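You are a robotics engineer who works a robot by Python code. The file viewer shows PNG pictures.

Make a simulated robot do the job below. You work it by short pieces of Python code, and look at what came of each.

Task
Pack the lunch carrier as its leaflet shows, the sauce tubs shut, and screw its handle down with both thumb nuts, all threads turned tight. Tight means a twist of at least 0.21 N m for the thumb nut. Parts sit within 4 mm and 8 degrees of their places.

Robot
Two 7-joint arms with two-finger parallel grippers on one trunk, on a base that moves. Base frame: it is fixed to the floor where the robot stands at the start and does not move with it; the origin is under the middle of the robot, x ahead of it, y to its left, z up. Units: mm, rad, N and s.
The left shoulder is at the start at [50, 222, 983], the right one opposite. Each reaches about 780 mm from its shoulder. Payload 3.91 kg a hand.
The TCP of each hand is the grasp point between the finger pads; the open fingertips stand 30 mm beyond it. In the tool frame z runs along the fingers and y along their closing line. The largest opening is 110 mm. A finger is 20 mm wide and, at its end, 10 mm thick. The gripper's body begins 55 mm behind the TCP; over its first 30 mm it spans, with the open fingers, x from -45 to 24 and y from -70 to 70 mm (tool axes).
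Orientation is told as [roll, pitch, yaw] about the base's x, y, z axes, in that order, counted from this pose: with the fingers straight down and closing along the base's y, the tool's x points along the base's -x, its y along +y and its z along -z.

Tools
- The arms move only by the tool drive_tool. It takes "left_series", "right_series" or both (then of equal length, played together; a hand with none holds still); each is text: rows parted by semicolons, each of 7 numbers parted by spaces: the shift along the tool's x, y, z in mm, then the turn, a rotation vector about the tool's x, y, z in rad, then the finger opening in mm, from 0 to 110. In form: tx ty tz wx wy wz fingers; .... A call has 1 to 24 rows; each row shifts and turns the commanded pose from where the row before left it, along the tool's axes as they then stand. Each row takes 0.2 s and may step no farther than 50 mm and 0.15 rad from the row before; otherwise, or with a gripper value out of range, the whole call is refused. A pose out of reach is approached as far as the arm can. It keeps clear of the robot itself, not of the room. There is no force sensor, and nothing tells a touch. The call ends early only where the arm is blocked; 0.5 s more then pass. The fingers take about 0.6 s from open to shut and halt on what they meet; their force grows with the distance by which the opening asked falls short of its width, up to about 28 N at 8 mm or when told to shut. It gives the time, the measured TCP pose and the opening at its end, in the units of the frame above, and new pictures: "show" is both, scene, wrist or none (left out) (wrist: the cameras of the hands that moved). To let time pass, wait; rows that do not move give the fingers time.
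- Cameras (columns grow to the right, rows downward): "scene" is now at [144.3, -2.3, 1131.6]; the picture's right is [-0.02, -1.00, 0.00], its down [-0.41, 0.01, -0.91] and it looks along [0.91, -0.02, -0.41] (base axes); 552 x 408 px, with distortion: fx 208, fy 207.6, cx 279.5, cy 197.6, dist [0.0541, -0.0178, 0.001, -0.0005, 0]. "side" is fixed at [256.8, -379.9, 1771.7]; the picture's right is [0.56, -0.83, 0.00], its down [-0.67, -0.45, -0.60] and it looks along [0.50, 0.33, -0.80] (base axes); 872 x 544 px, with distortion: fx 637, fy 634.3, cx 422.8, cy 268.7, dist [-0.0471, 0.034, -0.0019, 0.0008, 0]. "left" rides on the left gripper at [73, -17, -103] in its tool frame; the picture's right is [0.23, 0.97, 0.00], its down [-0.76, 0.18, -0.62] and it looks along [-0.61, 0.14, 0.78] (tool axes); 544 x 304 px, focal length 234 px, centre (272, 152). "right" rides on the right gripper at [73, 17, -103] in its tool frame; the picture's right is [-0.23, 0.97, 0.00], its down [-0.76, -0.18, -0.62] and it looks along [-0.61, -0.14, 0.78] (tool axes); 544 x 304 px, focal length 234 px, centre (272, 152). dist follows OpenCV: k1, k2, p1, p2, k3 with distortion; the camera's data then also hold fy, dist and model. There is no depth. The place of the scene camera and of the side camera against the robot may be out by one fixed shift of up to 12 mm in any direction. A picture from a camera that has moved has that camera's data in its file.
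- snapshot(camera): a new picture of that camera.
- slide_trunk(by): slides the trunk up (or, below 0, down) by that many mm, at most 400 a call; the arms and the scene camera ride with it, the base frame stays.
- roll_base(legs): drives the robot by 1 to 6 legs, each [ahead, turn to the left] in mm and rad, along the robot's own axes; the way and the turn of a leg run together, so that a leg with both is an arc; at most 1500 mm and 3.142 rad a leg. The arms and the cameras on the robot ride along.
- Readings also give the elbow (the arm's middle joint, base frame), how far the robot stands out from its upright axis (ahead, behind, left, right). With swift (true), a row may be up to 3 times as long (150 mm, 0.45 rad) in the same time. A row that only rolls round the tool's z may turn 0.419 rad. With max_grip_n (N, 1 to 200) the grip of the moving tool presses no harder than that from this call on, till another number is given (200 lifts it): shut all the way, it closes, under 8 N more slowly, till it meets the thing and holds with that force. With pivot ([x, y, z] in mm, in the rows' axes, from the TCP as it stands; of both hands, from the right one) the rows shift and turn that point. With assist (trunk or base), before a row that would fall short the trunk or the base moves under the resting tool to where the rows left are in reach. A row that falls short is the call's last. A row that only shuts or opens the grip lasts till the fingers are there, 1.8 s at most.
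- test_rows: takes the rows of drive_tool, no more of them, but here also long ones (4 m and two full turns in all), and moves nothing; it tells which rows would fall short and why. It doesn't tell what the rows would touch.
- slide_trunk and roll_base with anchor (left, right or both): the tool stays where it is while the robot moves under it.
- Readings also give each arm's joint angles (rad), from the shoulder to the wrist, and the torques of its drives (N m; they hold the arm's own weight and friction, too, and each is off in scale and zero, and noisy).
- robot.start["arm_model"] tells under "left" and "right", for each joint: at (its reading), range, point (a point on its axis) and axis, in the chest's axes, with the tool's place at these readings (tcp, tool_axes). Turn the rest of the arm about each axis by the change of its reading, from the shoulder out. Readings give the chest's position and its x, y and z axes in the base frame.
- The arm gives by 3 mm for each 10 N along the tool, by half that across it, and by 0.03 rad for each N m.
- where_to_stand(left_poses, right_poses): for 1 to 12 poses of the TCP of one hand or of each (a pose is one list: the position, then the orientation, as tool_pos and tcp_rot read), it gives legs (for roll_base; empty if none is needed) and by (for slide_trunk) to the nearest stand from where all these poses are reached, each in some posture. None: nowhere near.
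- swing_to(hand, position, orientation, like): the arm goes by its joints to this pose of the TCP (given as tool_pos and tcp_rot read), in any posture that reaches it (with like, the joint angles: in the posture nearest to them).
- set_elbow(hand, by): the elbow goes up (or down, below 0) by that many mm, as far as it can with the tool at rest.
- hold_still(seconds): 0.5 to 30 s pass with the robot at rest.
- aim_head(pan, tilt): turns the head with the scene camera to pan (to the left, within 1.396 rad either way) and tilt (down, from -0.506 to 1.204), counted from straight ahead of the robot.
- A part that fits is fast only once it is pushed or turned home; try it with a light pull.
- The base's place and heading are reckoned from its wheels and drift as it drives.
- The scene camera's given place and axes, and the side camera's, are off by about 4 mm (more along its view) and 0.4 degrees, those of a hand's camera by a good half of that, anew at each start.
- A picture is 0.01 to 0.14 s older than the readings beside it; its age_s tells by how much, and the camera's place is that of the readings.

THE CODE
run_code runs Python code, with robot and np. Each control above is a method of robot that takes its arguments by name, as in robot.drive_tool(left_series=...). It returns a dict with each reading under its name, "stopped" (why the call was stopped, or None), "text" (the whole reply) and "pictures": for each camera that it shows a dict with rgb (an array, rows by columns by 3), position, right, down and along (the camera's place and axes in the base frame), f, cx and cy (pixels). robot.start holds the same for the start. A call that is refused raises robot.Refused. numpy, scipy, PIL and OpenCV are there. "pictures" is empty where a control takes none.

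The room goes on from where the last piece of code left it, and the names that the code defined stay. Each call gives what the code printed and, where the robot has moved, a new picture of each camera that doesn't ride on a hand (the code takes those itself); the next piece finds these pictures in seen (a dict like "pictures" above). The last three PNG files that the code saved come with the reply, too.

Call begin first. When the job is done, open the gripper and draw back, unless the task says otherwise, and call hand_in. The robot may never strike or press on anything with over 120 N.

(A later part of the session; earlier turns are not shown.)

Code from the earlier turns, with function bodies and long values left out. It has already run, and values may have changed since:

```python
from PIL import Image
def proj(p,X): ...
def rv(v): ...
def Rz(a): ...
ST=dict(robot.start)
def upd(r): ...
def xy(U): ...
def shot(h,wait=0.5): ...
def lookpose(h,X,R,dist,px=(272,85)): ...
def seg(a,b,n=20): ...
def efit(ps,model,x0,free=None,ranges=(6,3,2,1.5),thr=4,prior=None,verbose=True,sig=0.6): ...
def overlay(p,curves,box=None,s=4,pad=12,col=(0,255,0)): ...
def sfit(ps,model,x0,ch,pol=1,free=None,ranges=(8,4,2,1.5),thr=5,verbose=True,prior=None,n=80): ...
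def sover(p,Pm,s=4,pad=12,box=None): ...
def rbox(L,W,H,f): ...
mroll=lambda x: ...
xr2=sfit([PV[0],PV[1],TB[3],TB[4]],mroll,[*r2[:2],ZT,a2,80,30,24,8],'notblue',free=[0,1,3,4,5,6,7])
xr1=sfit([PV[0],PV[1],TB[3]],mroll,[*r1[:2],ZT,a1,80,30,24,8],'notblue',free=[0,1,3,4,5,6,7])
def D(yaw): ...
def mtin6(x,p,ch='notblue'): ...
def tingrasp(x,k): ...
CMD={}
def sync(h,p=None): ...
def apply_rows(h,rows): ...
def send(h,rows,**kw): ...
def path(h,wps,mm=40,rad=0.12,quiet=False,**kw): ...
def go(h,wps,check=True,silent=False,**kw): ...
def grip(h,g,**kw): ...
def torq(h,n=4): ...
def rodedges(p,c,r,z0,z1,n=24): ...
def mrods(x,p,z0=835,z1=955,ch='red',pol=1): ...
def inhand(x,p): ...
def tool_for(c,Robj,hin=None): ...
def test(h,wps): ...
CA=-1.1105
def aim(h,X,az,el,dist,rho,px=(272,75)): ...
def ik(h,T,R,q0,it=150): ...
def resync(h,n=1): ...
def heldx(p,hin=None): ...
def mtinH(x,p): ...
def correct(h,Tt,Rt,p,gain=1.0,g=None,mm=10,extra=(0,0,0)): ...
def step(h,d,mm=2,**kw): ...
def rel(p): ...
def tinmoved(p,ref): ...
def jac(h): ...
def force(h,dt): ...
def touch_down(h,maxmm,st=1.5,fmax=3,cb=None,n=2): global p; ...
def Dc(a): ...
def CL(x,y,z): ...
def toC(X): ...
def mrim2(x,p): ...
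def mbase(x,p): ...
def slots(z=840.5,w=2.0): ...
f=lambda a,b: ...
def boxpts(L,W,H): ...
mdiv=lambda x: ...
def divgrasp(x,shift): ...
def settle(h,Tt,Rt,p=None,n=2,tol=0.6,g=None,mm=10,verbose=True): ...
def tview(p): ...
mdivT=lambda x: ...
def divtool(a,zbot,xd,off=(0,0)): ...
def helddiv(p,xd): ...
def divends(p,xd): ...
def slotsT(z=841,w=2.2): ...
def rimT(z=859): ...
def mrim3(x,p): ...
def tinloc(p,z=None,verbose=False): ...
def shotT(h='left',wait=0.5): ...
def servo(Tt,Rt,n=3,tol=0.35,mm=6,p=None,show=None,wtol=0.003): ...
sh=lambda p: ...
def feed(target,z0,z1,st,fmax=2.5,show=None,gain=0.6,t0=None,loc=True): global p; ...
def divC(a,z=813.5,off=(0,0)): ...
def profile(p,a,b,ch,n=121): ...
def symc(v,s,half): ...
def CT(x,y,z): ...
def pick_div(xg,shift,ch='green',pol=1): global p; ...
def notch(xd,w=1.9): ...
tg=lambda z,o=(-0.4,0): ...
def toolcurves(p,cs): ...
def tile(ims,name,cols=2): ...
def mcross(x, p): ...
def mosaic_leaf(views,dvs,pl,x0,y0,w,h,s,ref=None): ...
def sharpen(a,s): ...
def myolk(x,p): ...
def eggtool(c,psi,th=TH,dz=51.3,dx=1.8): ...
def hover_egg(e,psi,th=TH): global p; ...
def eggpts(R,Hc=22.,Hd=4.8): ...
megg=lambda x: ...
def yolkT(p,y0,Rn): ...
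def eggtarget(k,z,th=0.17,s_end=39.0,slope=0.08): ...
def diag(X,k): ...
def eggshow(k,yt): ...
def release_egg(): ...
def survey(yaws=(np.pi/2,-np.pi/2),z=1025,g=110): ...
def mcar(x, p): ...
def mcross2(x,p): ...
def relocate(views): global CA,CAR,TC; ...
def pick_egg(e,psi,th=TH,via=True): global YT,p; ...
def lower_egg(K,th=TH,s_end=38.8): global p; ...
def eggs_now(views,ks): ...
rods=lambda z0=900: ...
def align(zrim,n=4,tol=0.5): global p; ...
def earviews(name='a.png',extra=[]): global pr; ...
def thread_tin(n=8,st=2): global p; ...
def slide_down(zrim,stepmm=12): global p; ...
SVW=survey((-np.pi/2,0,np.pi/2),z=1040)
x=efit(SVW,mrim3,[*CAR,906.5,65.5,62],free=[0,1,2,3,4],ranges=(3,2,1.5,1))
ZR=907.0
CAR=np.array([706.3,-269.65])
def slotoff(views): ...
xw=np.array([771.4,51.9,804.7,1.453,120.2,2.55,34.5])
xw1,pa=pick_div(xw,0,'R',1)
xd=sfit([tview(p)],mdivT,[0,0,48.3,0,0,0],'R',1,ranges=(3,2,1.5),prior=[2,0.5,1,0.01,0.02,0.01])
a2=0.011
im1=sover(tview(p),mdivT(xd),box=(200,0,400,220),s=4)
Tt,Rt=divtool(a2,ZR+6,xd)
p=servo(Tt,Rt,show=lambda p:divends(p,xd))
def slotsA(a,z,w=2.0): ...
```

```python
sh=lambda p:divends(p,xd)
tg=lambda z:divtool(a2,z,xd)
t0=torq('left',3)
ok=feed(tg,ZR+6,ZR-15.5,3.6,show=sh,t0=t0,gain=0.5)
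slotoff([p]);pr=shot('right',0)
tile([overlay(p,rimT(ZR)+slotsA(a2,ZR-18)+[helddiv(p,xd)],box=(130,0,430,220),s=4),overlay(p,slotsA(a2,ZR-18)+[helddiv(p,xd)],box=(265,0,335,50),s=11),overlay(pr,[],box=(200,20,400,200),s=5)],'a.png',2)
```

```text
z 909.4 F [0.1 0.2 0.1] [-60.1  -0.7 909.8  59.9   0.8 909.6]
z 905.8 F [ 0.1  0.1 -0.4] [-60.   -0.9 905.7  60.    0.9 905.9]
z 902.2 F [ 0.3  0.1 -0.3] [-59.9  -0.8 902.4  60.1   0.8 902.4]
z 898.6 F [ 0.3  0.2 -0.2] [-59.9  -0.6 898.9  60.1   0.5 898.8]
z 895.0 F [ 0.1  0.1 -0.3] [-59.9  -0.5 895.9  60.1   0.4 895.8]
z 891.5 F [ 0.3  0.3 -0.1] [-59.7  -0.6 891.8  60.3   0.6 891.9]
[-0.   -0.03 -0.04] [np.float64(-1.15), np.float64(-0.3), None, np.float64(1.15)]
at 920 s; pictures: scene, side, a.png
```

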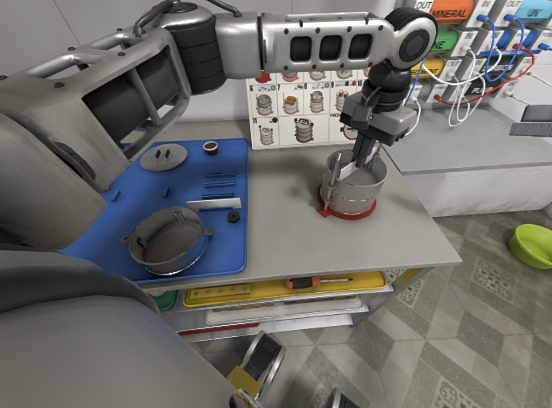

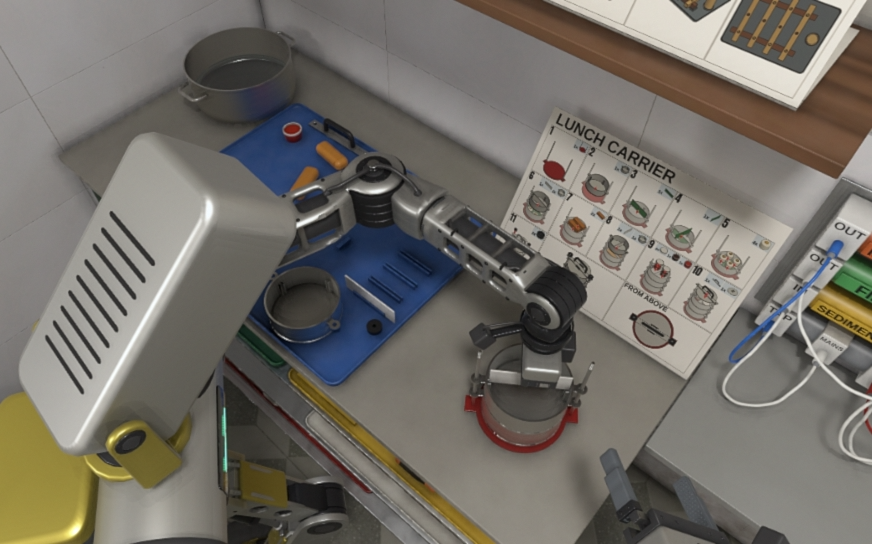

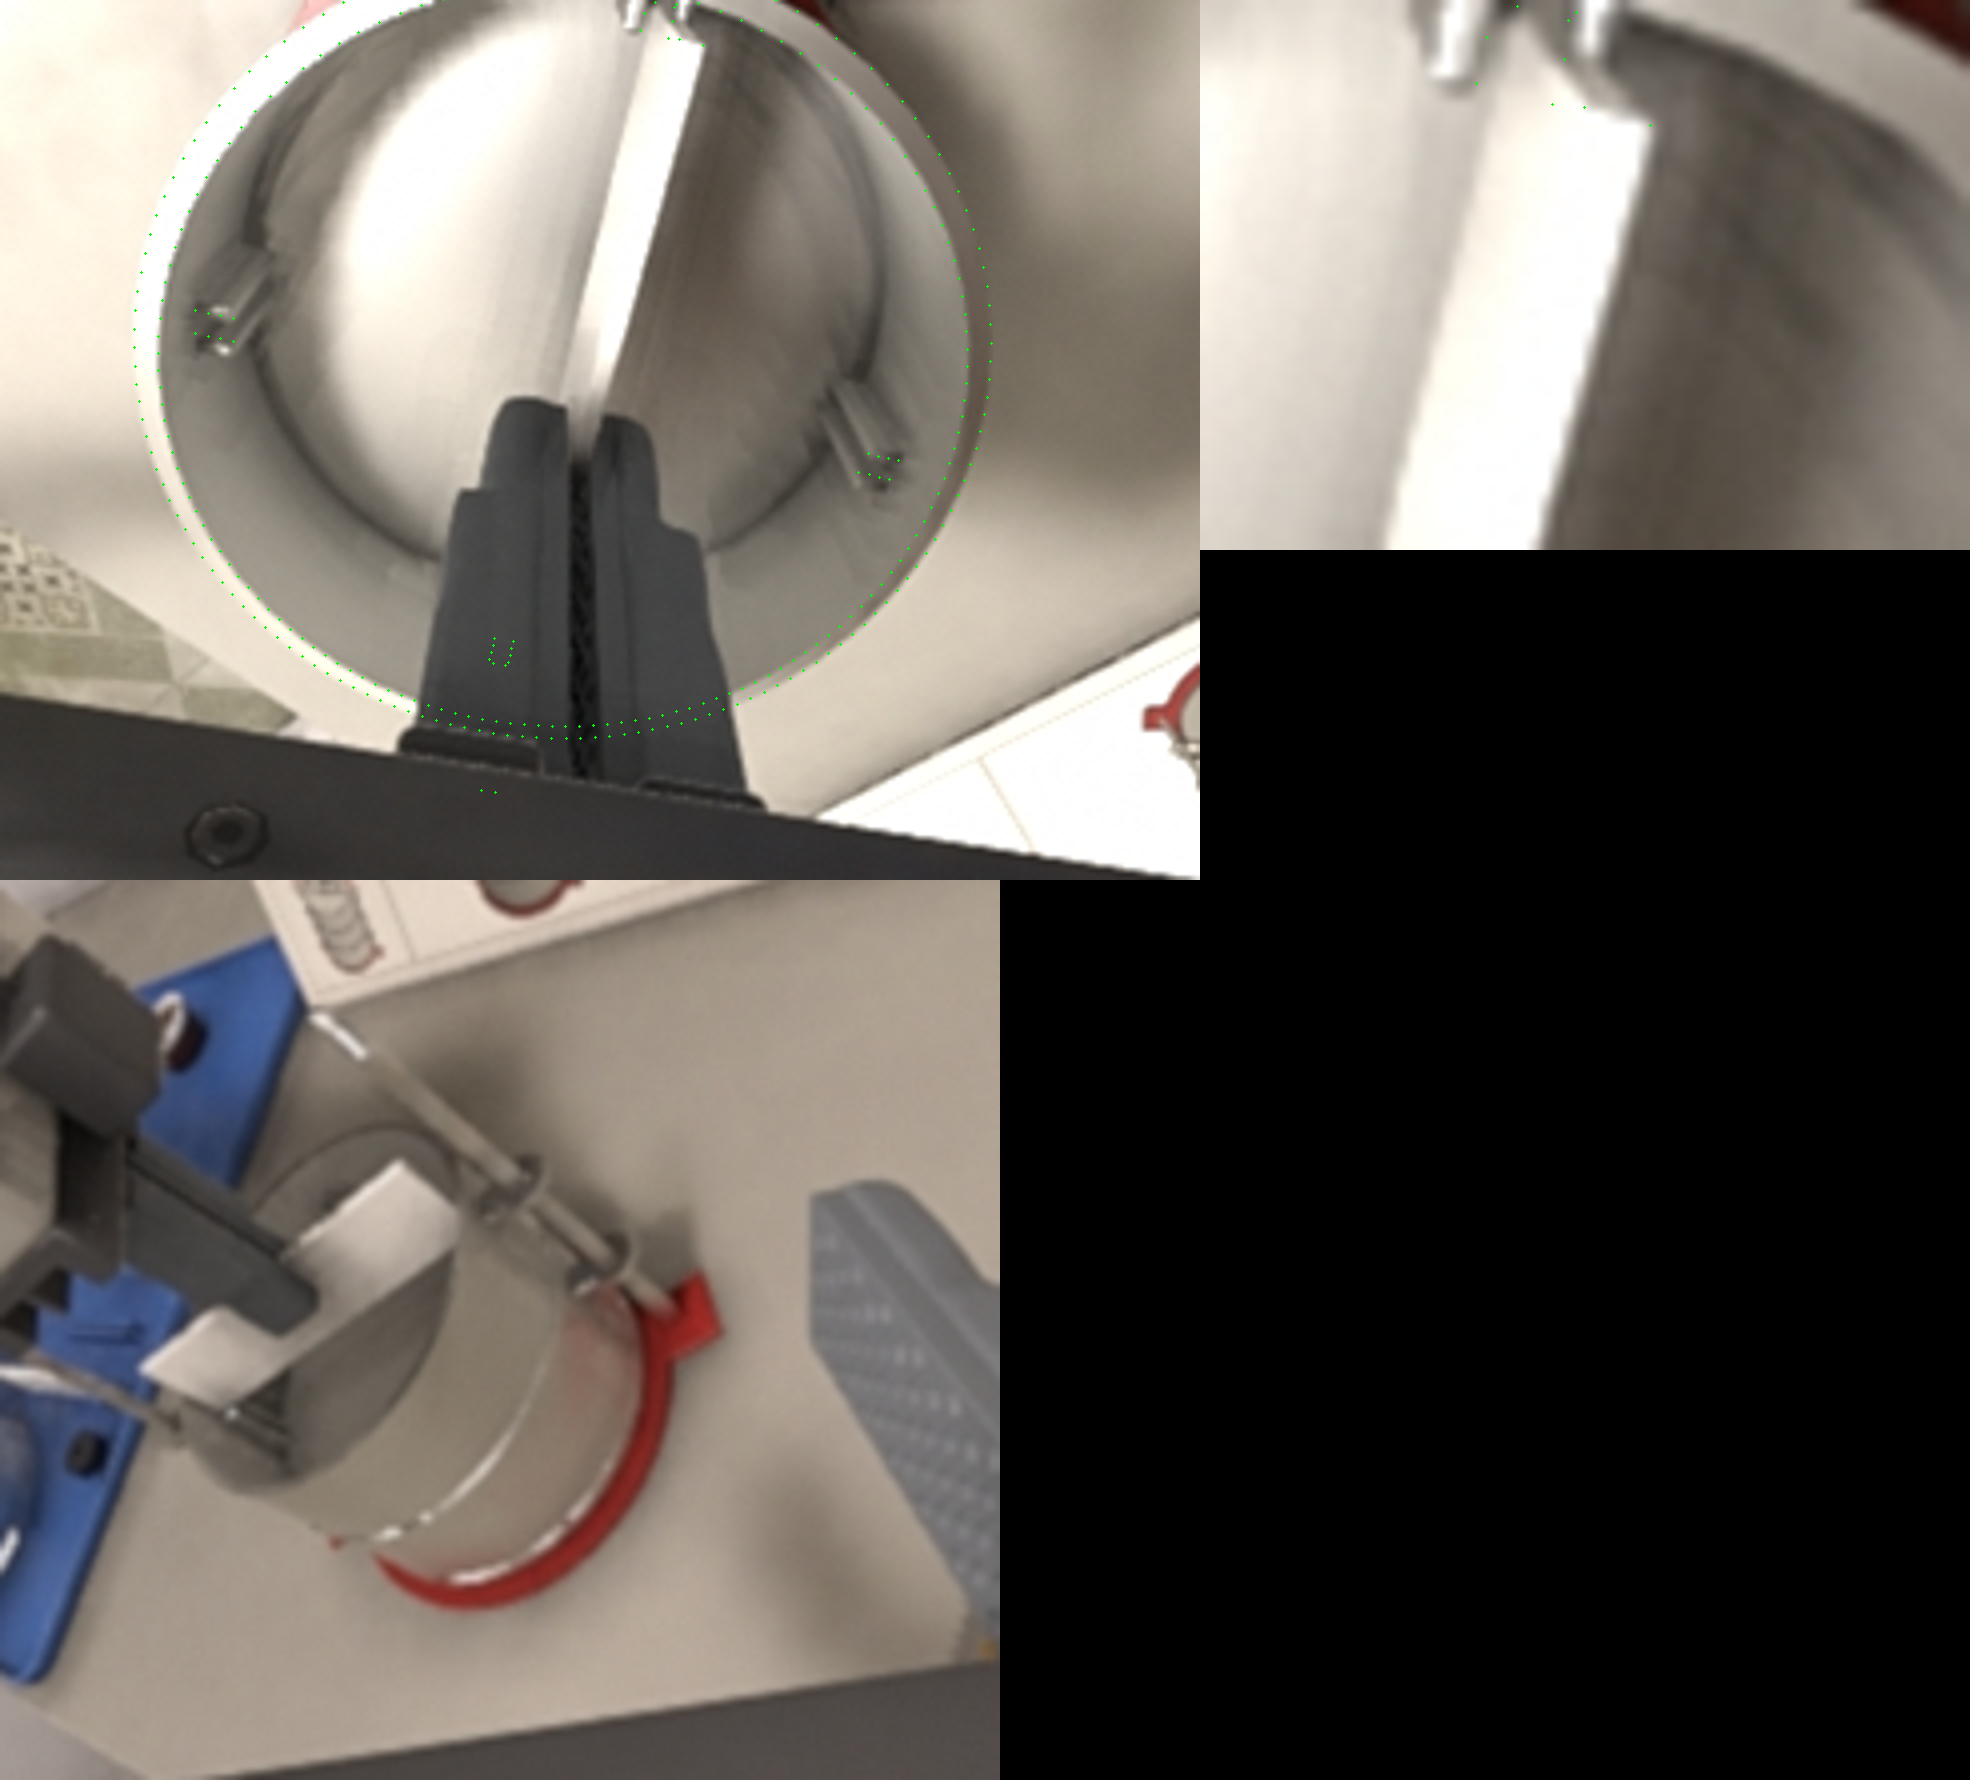

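```python
t0=torq('left',3)
ok=feed(tg,ZR-15.5,ZR-24.5,1.5,show=sh,t0=t0,gain=0.5,fmax=2)
if ok: ok=feed(tg,ZR-24.5,ZR-42,3.5,show=sh,t0=t0,gain=0.4,fmax=3)
if ok: ok=feed(tg,ZR-42,ZR-50,1.2,show=sh,t0=torq('left',2),gain=0.2,fmax=3)
pr=shot('right',0)
tile([overlay(p,rimT(ZR)+slotsA(a2,ZR-18)+[helddiv(p,xd)],box=(130,0,430,220),s=4),overlay(p,[],box=(265,0,335,50),s=11)],'a.png',2)
```

```text
z 890.0 F [-0.1  0.   0.2] [-59.7  -0.5 890.5  60.3   0.5 890.5]
z 888.5 F [-0.2  0.2  0.1] [-60.4   0.1 889.1  59.6   1.2 888.9]
z 887.0 F [ 0.1 -0.  -0.1] [-59.9  -0.5 887.4  60.1   1.3 887.5]
z 885.5 F [-0.   0.1  0.2] [-59.8  -0.4 885.9  60.2   1.1 885.9]
z 884.0 F [ 0.2  0.3 -0.1] [-59.7  -0.5 884.4  60.2   1.1 884.5]
z 882.5 F [ 0.3 -0.  -0.2] [-60.3  -1.2 883.   59.7   0.3 882.9]
z 879.0 F [0.1 0.2 0. ] [-60.3  -1.3 879.4  59.6   0.5 879.4]
z 875.5 F [ 0.3 -0.  -0.1] [-59.5   0.1 875.4  60.5   0.9 876.2]
z 872.0 F [ 0.3  0.4 -0.3] [-59.9  -0.6 871.9  60.1   0.1 871.9]
z 868.5 F [ 0.4  0.1 -0.3] [-59.8  -1.2 869.1  60.1   0.7 868.9]
z 865.0 F [ 0.4  0.3 -0.4] [-59.8  -1.  865.   60.2   0.7 864.8]
z 863.8 F [0.2 0.1 0. ] [-59.9  -0.5 864.   60.1   0.2 863.7]
z 862.6 F [ 0. -0.  0.] [-59.8  -0.5 862.9  60.2   0.1 862.7]
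z 861.4 F [-0.1  0.   0.2] [-59.8  -1.2 861.6  60.2   0.6 862.1]
z 860.2 F [ 0.1 -0.2  2.8] [-59.8  -0.5 860.9  60.2   1.4 861.2]
z 859.0 F [ 0.1 -0.1  4.2] [-60.1  -0.4 861.   59.9   0.3 860.4]
at 948 s; pictures: scene, side, a.png
```

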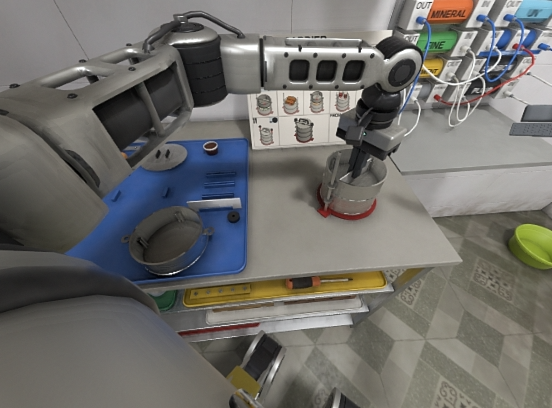

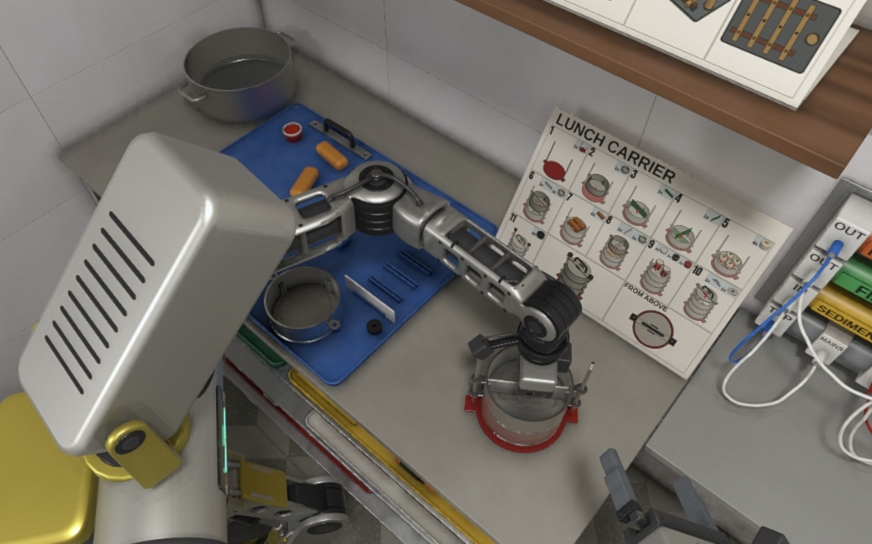

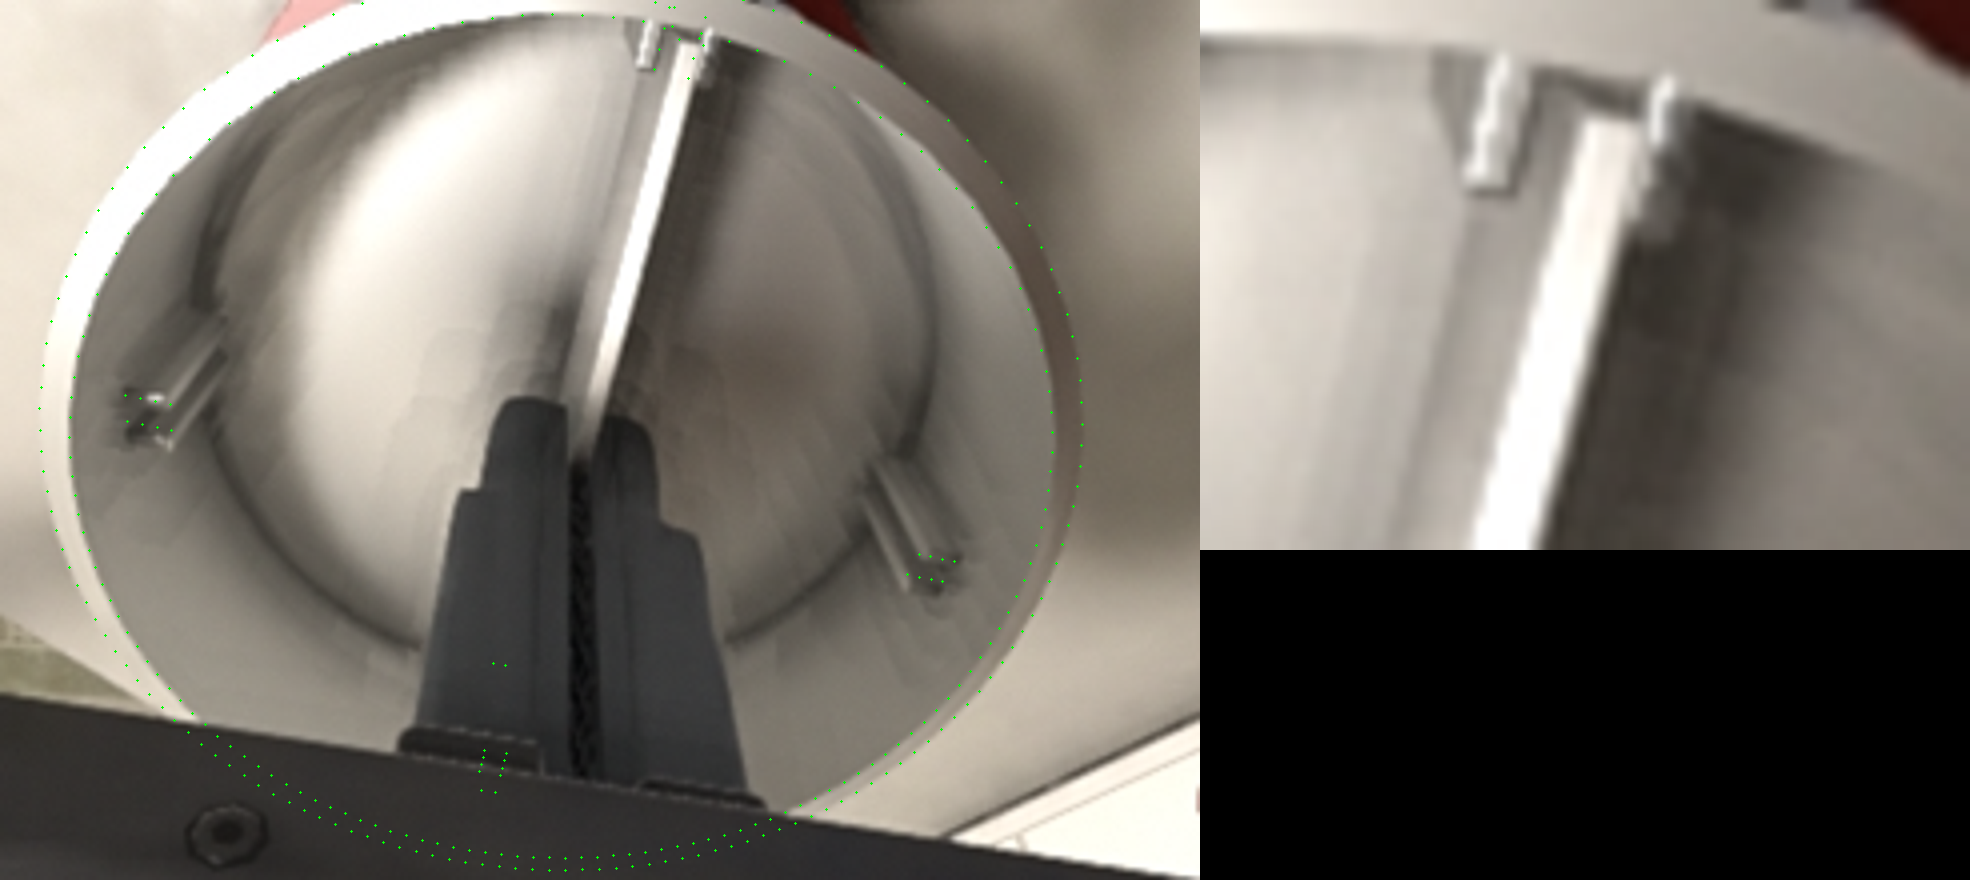

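```python
step('left',[0,0,1.5]);grip('left',14);step('left',[0,0,25],mm=8);go('left',[(np.r_[CMD['left'][0][:2],1040],None,60,25)],silent=True)
SVW=survey((-np.pi/2,),z=1030);q=SVW[0];print(tinloc(q))
im1=overlay(q,[divC(a2,861.5)],box=(130,0,420,200),s=4)
print(xr1,xr2)
RV=[]
for yaw in(-1.3,-2.6):
    R=D(yaw);c=np.array([925,350,820.]);T=lookpose('left',c,R,230,px=(272,75))
    wp=[(xy([800,20,1050]),D(-2.0),110)] if not RV else []
    try: go('left',wp+[(T,R,110)]);RV.append(shot('left'))
    except RuntimeError as e: print(e)
tile([im1]+[np.array(Image.fromarray(q['rgb']).crop((100,0,440,200)).resize((1020,600),Image.BICUBIC)) for q in RV],'a.png',2)
```

```text
gap 13.5 
[ 0.82  0.01 -0.48]
[985.4  353.87 803.5   -1.82  86.55  32.02  27.15  12.15] [888.48 348.06 803.5   -2.89  85.85  31.63  27.74  11.73]
l xyz [924.6 354.6 938. ] err [ 3.8 -0.5  1.2] [ 4. -2. -8.] gap 109.7 q [ 1.52  1.76 -1.48  1.16  1.55 -1.62 -1.14] elb [ 581.  464. 1113.] 
l xyz [932.4 354.  938.6] err [ 3.6 -1.4  1.8] [ 0. -2. -5.] gap 109.7 q [ 1.46  1.73 -1.42  1.11  1.57 -1.61 -2.46] elb [ 589.  460. 1118.] 
tile scaled 0.9174311926605505
at 963 s; pictures: scene, side, a.png
```

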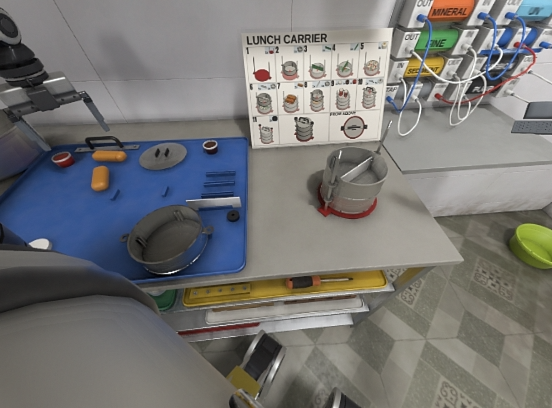

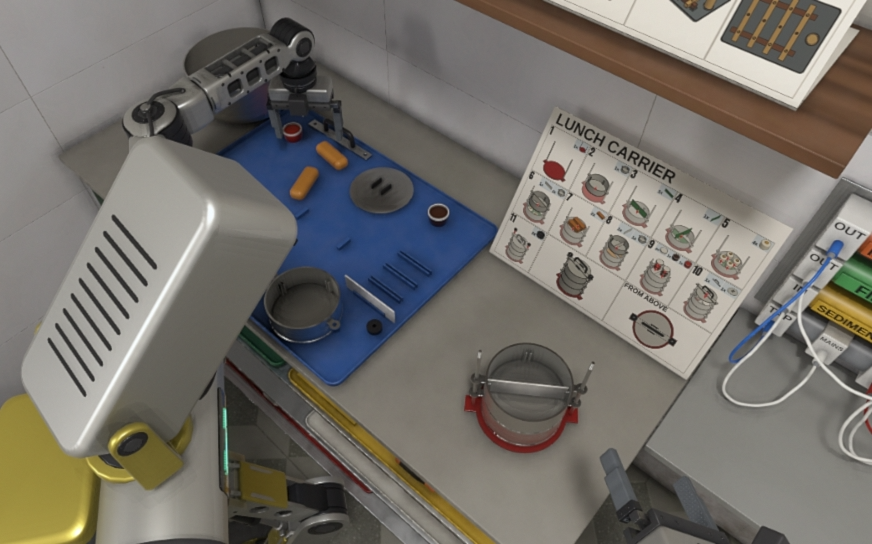

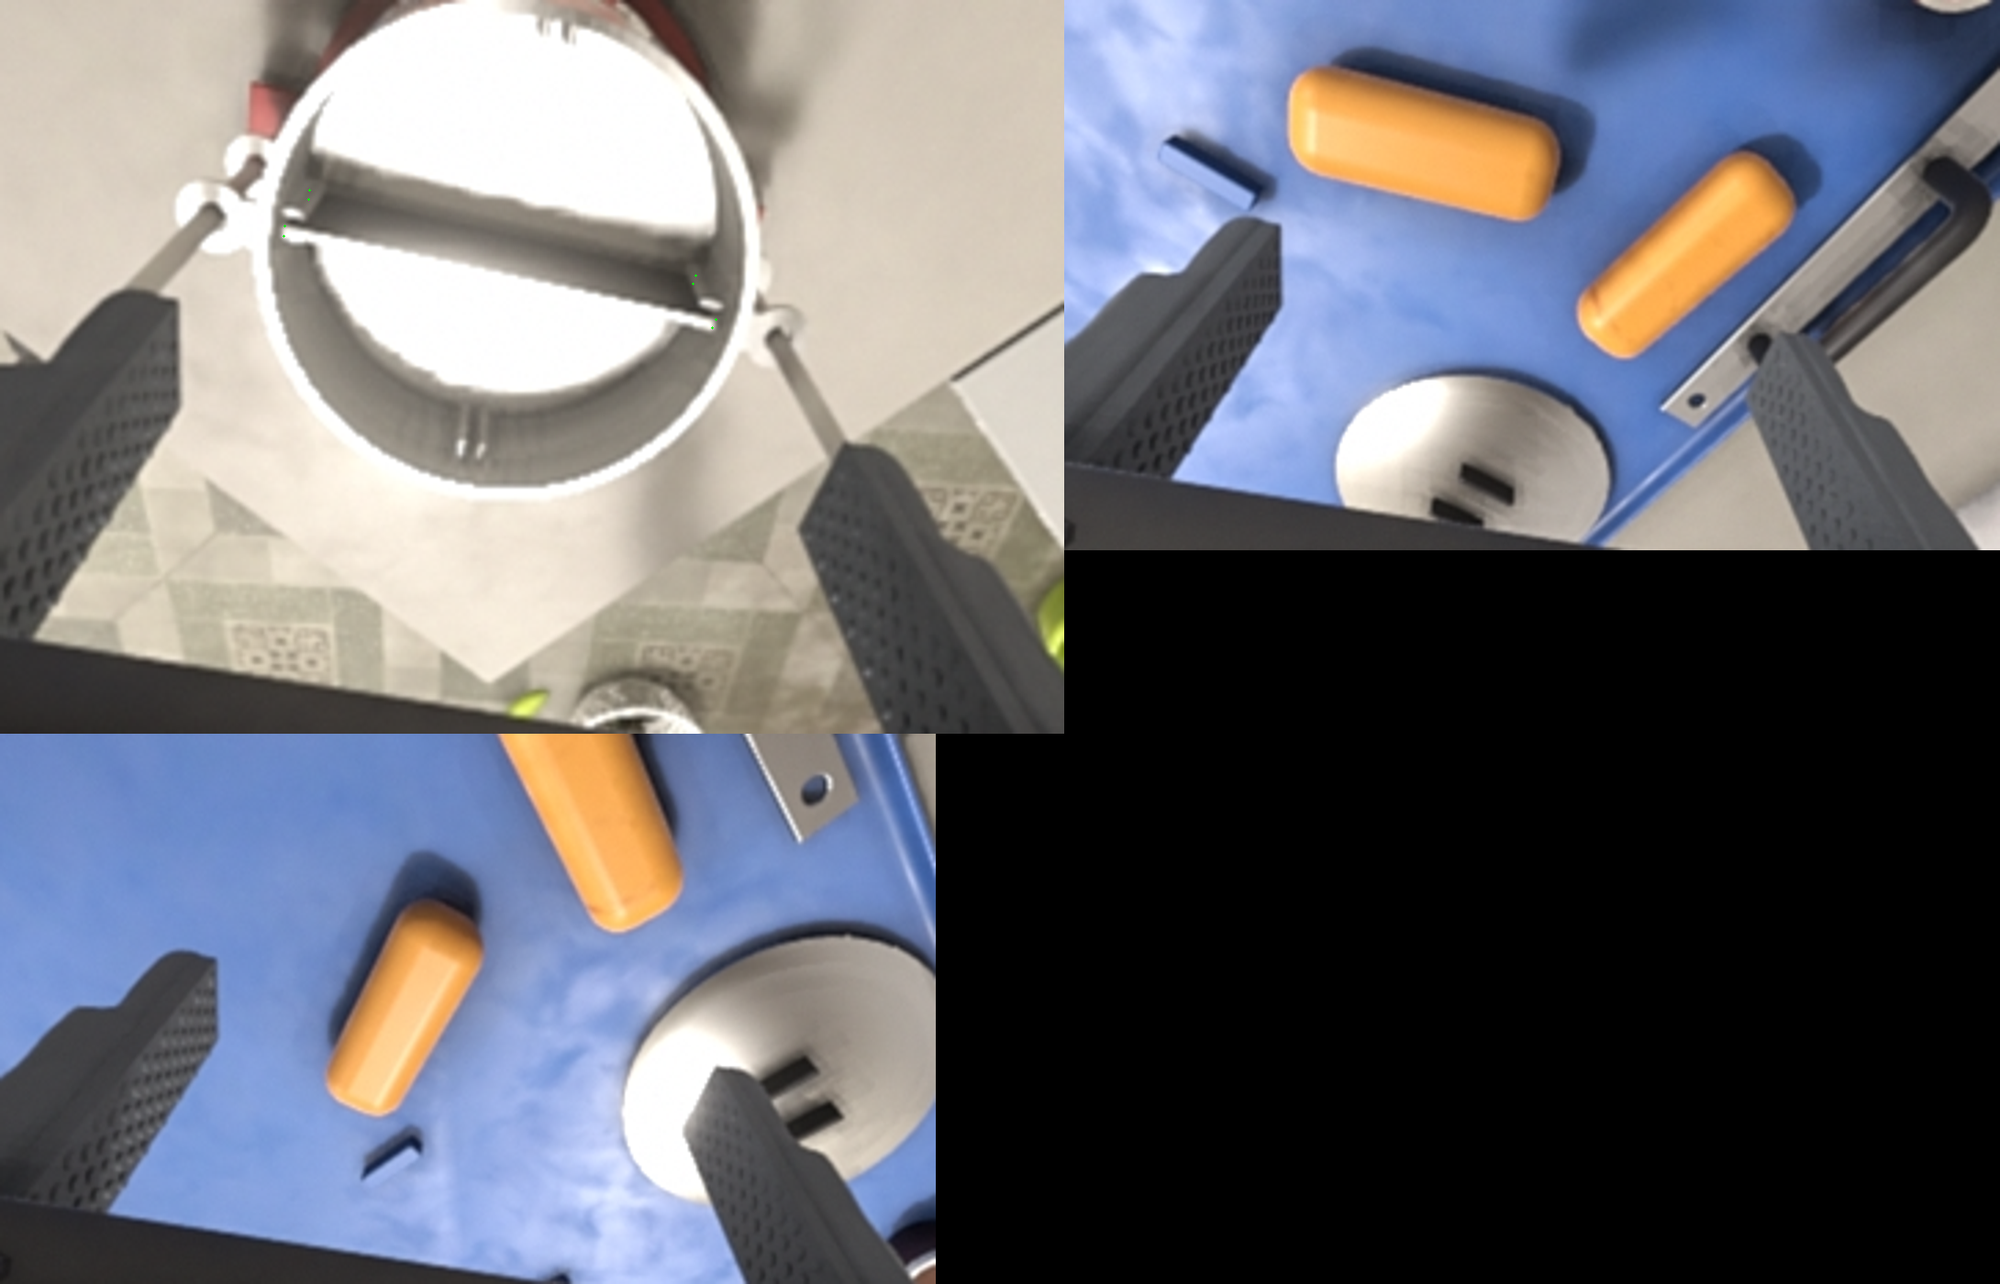

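```python
xr1[2]=804.5;xr2[2]=804.5
r2=sfit(RV,mroll,xr2,'notblue',1,free=[0,1,3,4,5,6,7],ranges=(6,3,2,1.5))
r1=sfit(RV,mroll,xr1,'notblue',1,free=[0,1,3,4,5,6,7],ranges=(6,3,2,1.5))
for q in RV: sfit([q],mroll,r2,'notblue',1,free=[0,1,3,4,5,7],ranges=(3,2,1.5))
tile([sover(q,mroll(r),s=5) for q in RV for r in(r1,r2)],'a.png',2)
for r,yaw in((r2,r2[3]),(r2,r2[3]+np.pi),(r1,r1[3])):
    print(yaw,test('left',[(np.r_[r[:2],930],D(yaw),50),(np.r_[r[:2],841],D(yaw),50)]))
```

```text
sfit [887.285, 347.021, 804.5, -2.889, 83.899, 31.62, 13.582, 10.794] n 120 med|r| 0.15 inl 0.92
sfit [984.922, 354.449, 804.5, -1.818, 87.262, 31.581, 25.896, 11.215] n 125 med|r| 0.02 inl 0.93
sfit [888.92, 347.714, 804.5, -2.885, 87.216, 32.134, 13.582, 11.158] n 80 med|r| 0.10 inl 0.99
sfit [885.118, 346.427, 804.5, -2.887, 88.232, 31.851, 13.582, 11.583] n 80 med|r| 0.07 inl 1.00
-2.8894881603793166 every row is in reach
0.25210449321047657 every row is in reach
-1.818018553488225 every row is in reach
at 963 s; pictures: scene, side, a.png
```

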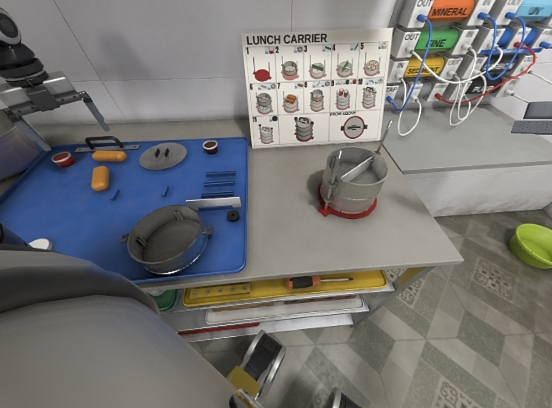

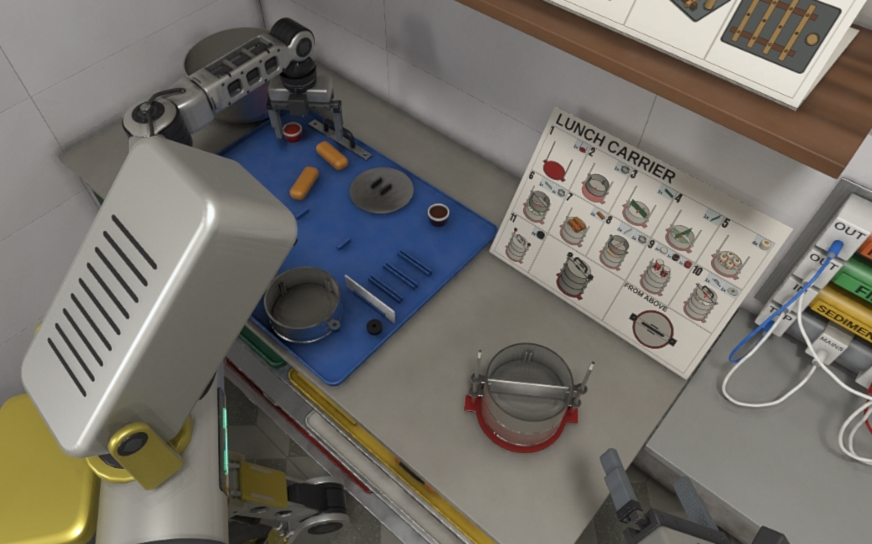

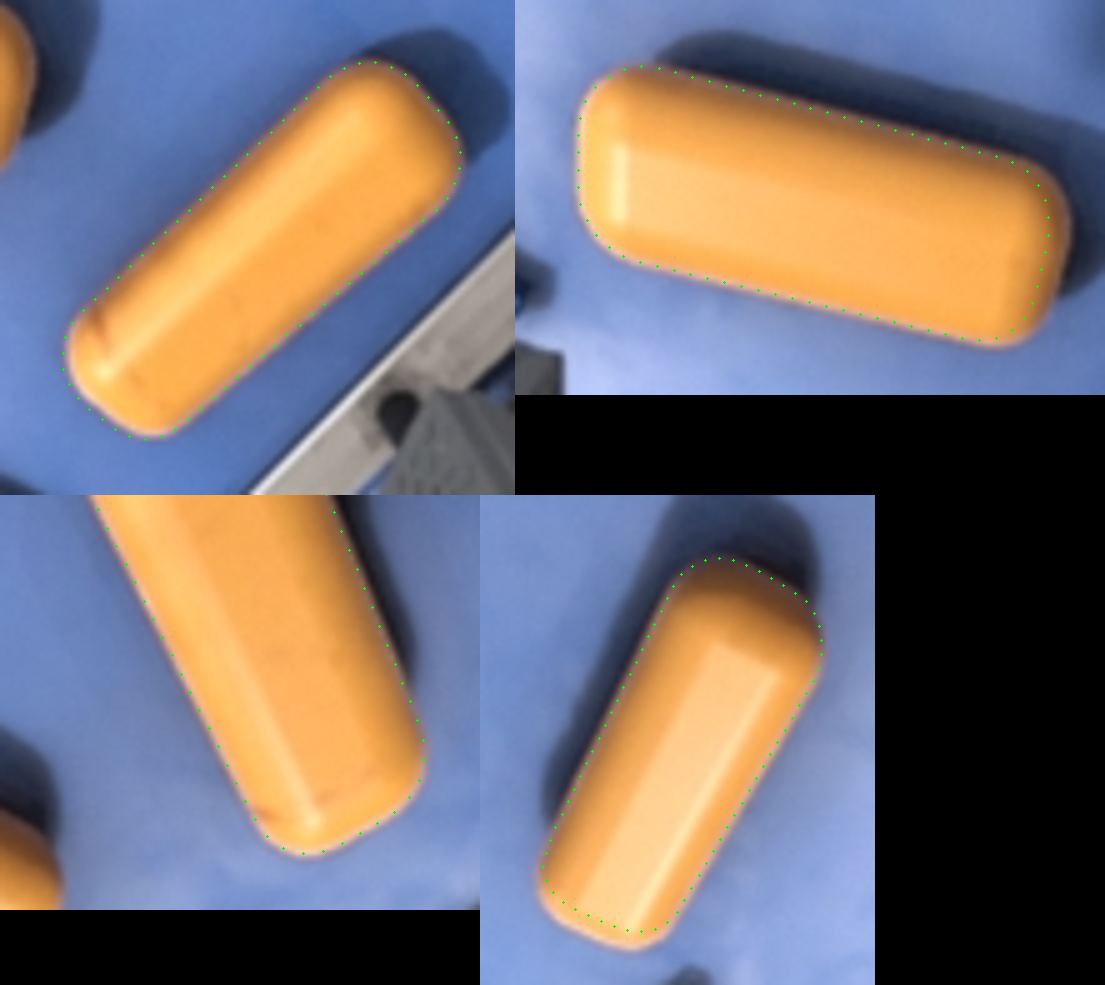

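```python
RD=[86,31.5,26,11.3]
r2=sfit(RV,mroll,np.r_[888.5,348.1,804.5,-2.887,RD],'notblue',1,free=[0,1,3],ranges=(6,3,2,1.5))
r1=sfit(RV,mroll,np.r_[r1[:4],RD],'notblue',1,free=[0,1,3],ranges=(6,3,2,1.5))
mrollT=lambda x:(rbox(*RD)*[1,1,-1])@rv(x[3:6]).T+x[:3]
def pick_roll(r,via=[]):
    global p,xq
    R=D(r[3]);go('left',via+[(np.r_[r[:2],930],R,48),(np.r_[r[:2],880],R,48,20)])
    p=shot('left');r=sfit([p],mroll,r,'notblue',1,free=[0,1,3],ranges=(5,3,2,1.5));pa=p;ra=r
    p=settle('left',np.r_[r[:2],841.5],D(r[3]),p,n=1)
    for i in range(3):
        r=sfit([p],mroll,r,'notblue',1,free=[0,1,3],ranges=(3,2,1.5),prior=[1.5,1.5,1,0.02,1,1,1,1]);l=p['R'].T@(r[:3]-p['T']);print('in tool',l)
        if abs(l[0])<0.6 and abs(l[1])<0.8 or i==2: break
        correct('left',np.r_[r[:2],841.5],D(r[3]),p,gain=0.8);p=shot('left')
    grip('left',0,max_grip_n=10);step('left',[0,0,12],mm=4);step('left',[0,0,30],mm=15);p=shot('left')
    xq=sfit([tview(p)],mrollT,[l[0],0,l[2],0,0,0],'notblue',1,ranges=(3,2,1.5),prior=[2,0.5,1,0.01,0.02,0.01])
    tile([sover(pa,mroll(ra),s=5),sover(tview(p),mrollT(xq),s=5)],'a.png',2)
pick_roll(r2)
```

```text
sfit [888.774, 349.642, 804.5, -2.892, 86.0, 31.5, 26.0, 11.3] n 138 med|r| 0.32 inl 0.57
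sfit [985.09, 355.087, 804.5, -1.826, 86.0, 31.5, 26.0, 11.3] n 126 med|r| 0.17 inl 0.90
l xyz [892.2 348.6 881.1] err [ 3.4 -1.   1.1] [ 2. -7. -8.] gap 47.6 q [ 1.42  1.87 -1.6   1.36  1.65 -1.4  -2.65] elb [ 550.  479. 1119.] 
sfit [888.495, 347.7, 804.5, -2.886, 86.0, 31.5, 26.0, 11.3] n 80 med|r| 0.12 inl 0.97
settled, lacks [-0.75 -0.18  0.01] [-4.4 -1.2 -4. ]
sfit [889.031, 348.232, 804.5, -2.891, 86.0, 31.5, 26.0, 11.3] n 83 med|r| 0.20 inl 0.93
in tool [-0.11 -0.22 36.99]
gap 25.9 
sfit [-0.308, -0.006, 37.73, 0.0, 0.002, -0.0] n 18 med|r| 0.13 inl 0.89
at 972 s; pictures: scene, side, a.png
```

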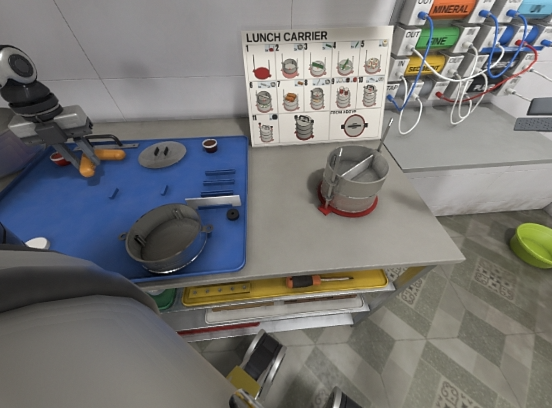

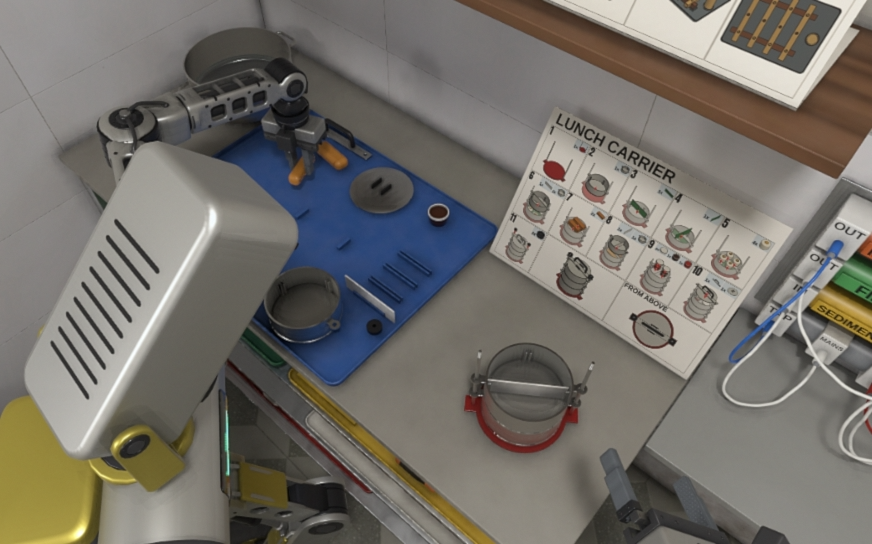

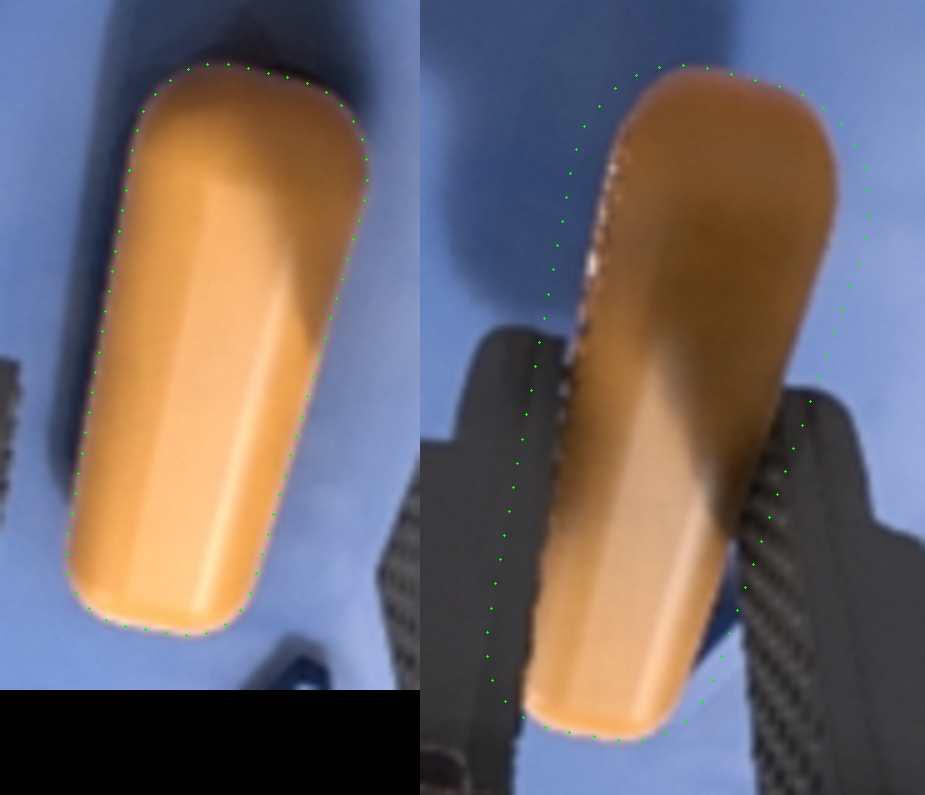

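```python
mrollT2=lambda x:(rbox(x[6],x[7],x[8],x[9])*[1,1,-1])@rv(x[3:6]).T+x[:3]
x_=sfit([tview(p)],mrollT2,[-0.3,0,37.5,0,0,0,86,26,26,10],'notblue',1,ranges=(3,2,1.5),prior=[2,0.5,1,0.01,0.02,0.01,2,5,3,2])
step('left',[0,0,-36],mm=10)
for f in(6,4):
    grip('left',0,max_grip_n=f);upd(robot.hold_still(seconds=1.5));print(f,ST['left_finger_gap'])
p=shot('left');x_=sfit([tview(p)],mrollT2,[-0.3,0,37.5,0,0,0,86,ST['left_finger_gap']+0.5,26,10],'notblue',1,ranges=(3,2,1.5),prior=[2,0.5,1,0.01,0.02,0.01,2,5,3,2])
tile([sover(tview(p),mrollT2(x_),s=5)],'a.png',2)
```

```text
sfit [-0.434, 0.06, 37.508, -0.0, -0.001, -0.004, 85.786, 23.743, 24.814, 9.527] n 58 med|r| 0.14 inl 0.95
gap 23.3 
6 23.3
gap 24.1 
4 24.2
sfit [-0.517, -0.04, 37.489, -0.001, -0.001, -0.002, 86.103, 24.581, 24.784, 9.835] n 58 med|r| 0.13 inl 0.95
at 978 s; pictures: scene, side, a.png
```

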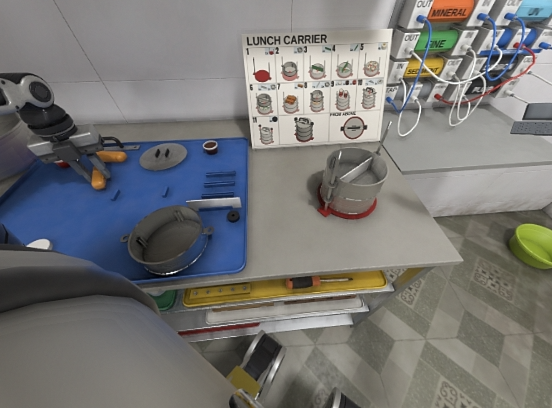

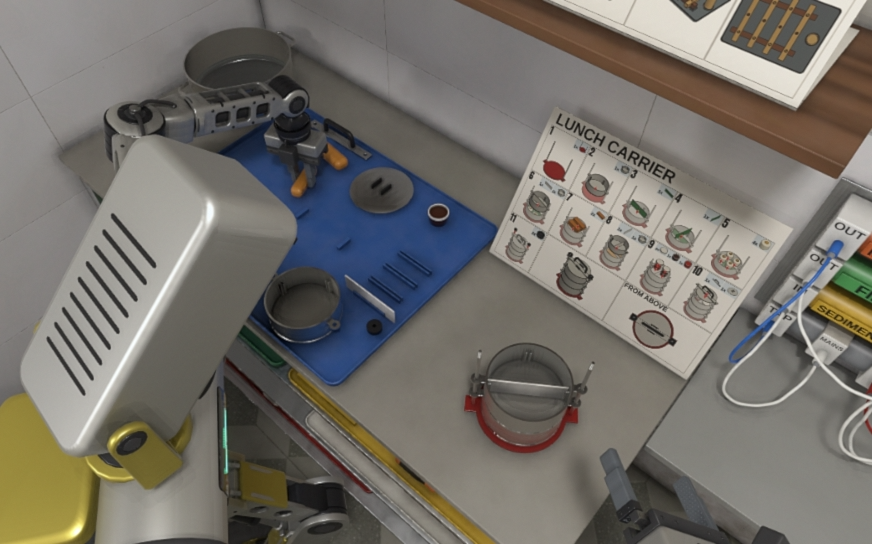

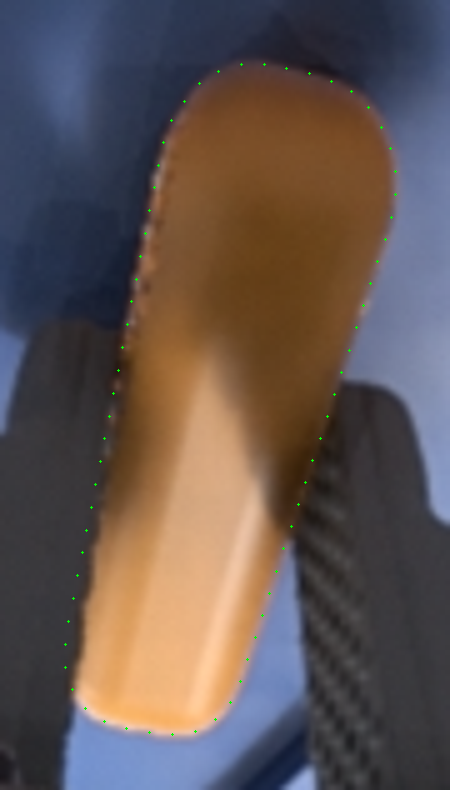

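```python
step('left',[0,0,-5.5],mm=3);grip('left',46)
for i in range(5):
    p=shot('left',0.5 if i==0 else 3)
    x_=sfit([tview(p)],mrollT2,x_,'notblue',1,ranges=(10,6,3,2,1.5),prior=[2,3,0.3,0.01,0.02,0.05,2,8,3,2]);print(p['t'])
tile([sover(tview(p),mrollT2(x_),s=5),np.array(Image.fromarray(p['rgb']).resize((1088,608)))],'a.png',2)
```

```text
gap 46.2 
sfit [-0.456, 0.181, 37.49, -0.0, 0.002, -0.002, 86.105, 26.87, 24.172, 9.823] n 90 med|r| 0.20 inl 0.96
979.8
sfit [-0.453, 0.19, 37.487, -0.0, 0.004, -0.004, 86.301, 26.929, 24.134, 9.907] n 90 med|r| 0.15 inl 0.97
982.8
sfit [-0.522, 0.163, 37.486, -0.0, 0.003, -0.0, 86.346, 26.921, 24.006, 9.886] n 89 med|r| 0.12 inl 0.97
985.8
sfit [-0.529, 0.172, 37.487, 0.0, 0.003, 0.0, 86.262, 26.923, 23.986, 9.818] n 90 med|r| 0.13 inl 0.92
988.8
sfit [-0.518, 0.183, 37.484, 0.0, 0.005, -0.002, 86.474, 26.979, 24.067, 9.957] n 90 med|r| 0.13 inl 0.94
991.8
at 992 s; pictures: scene, side, a.png
```

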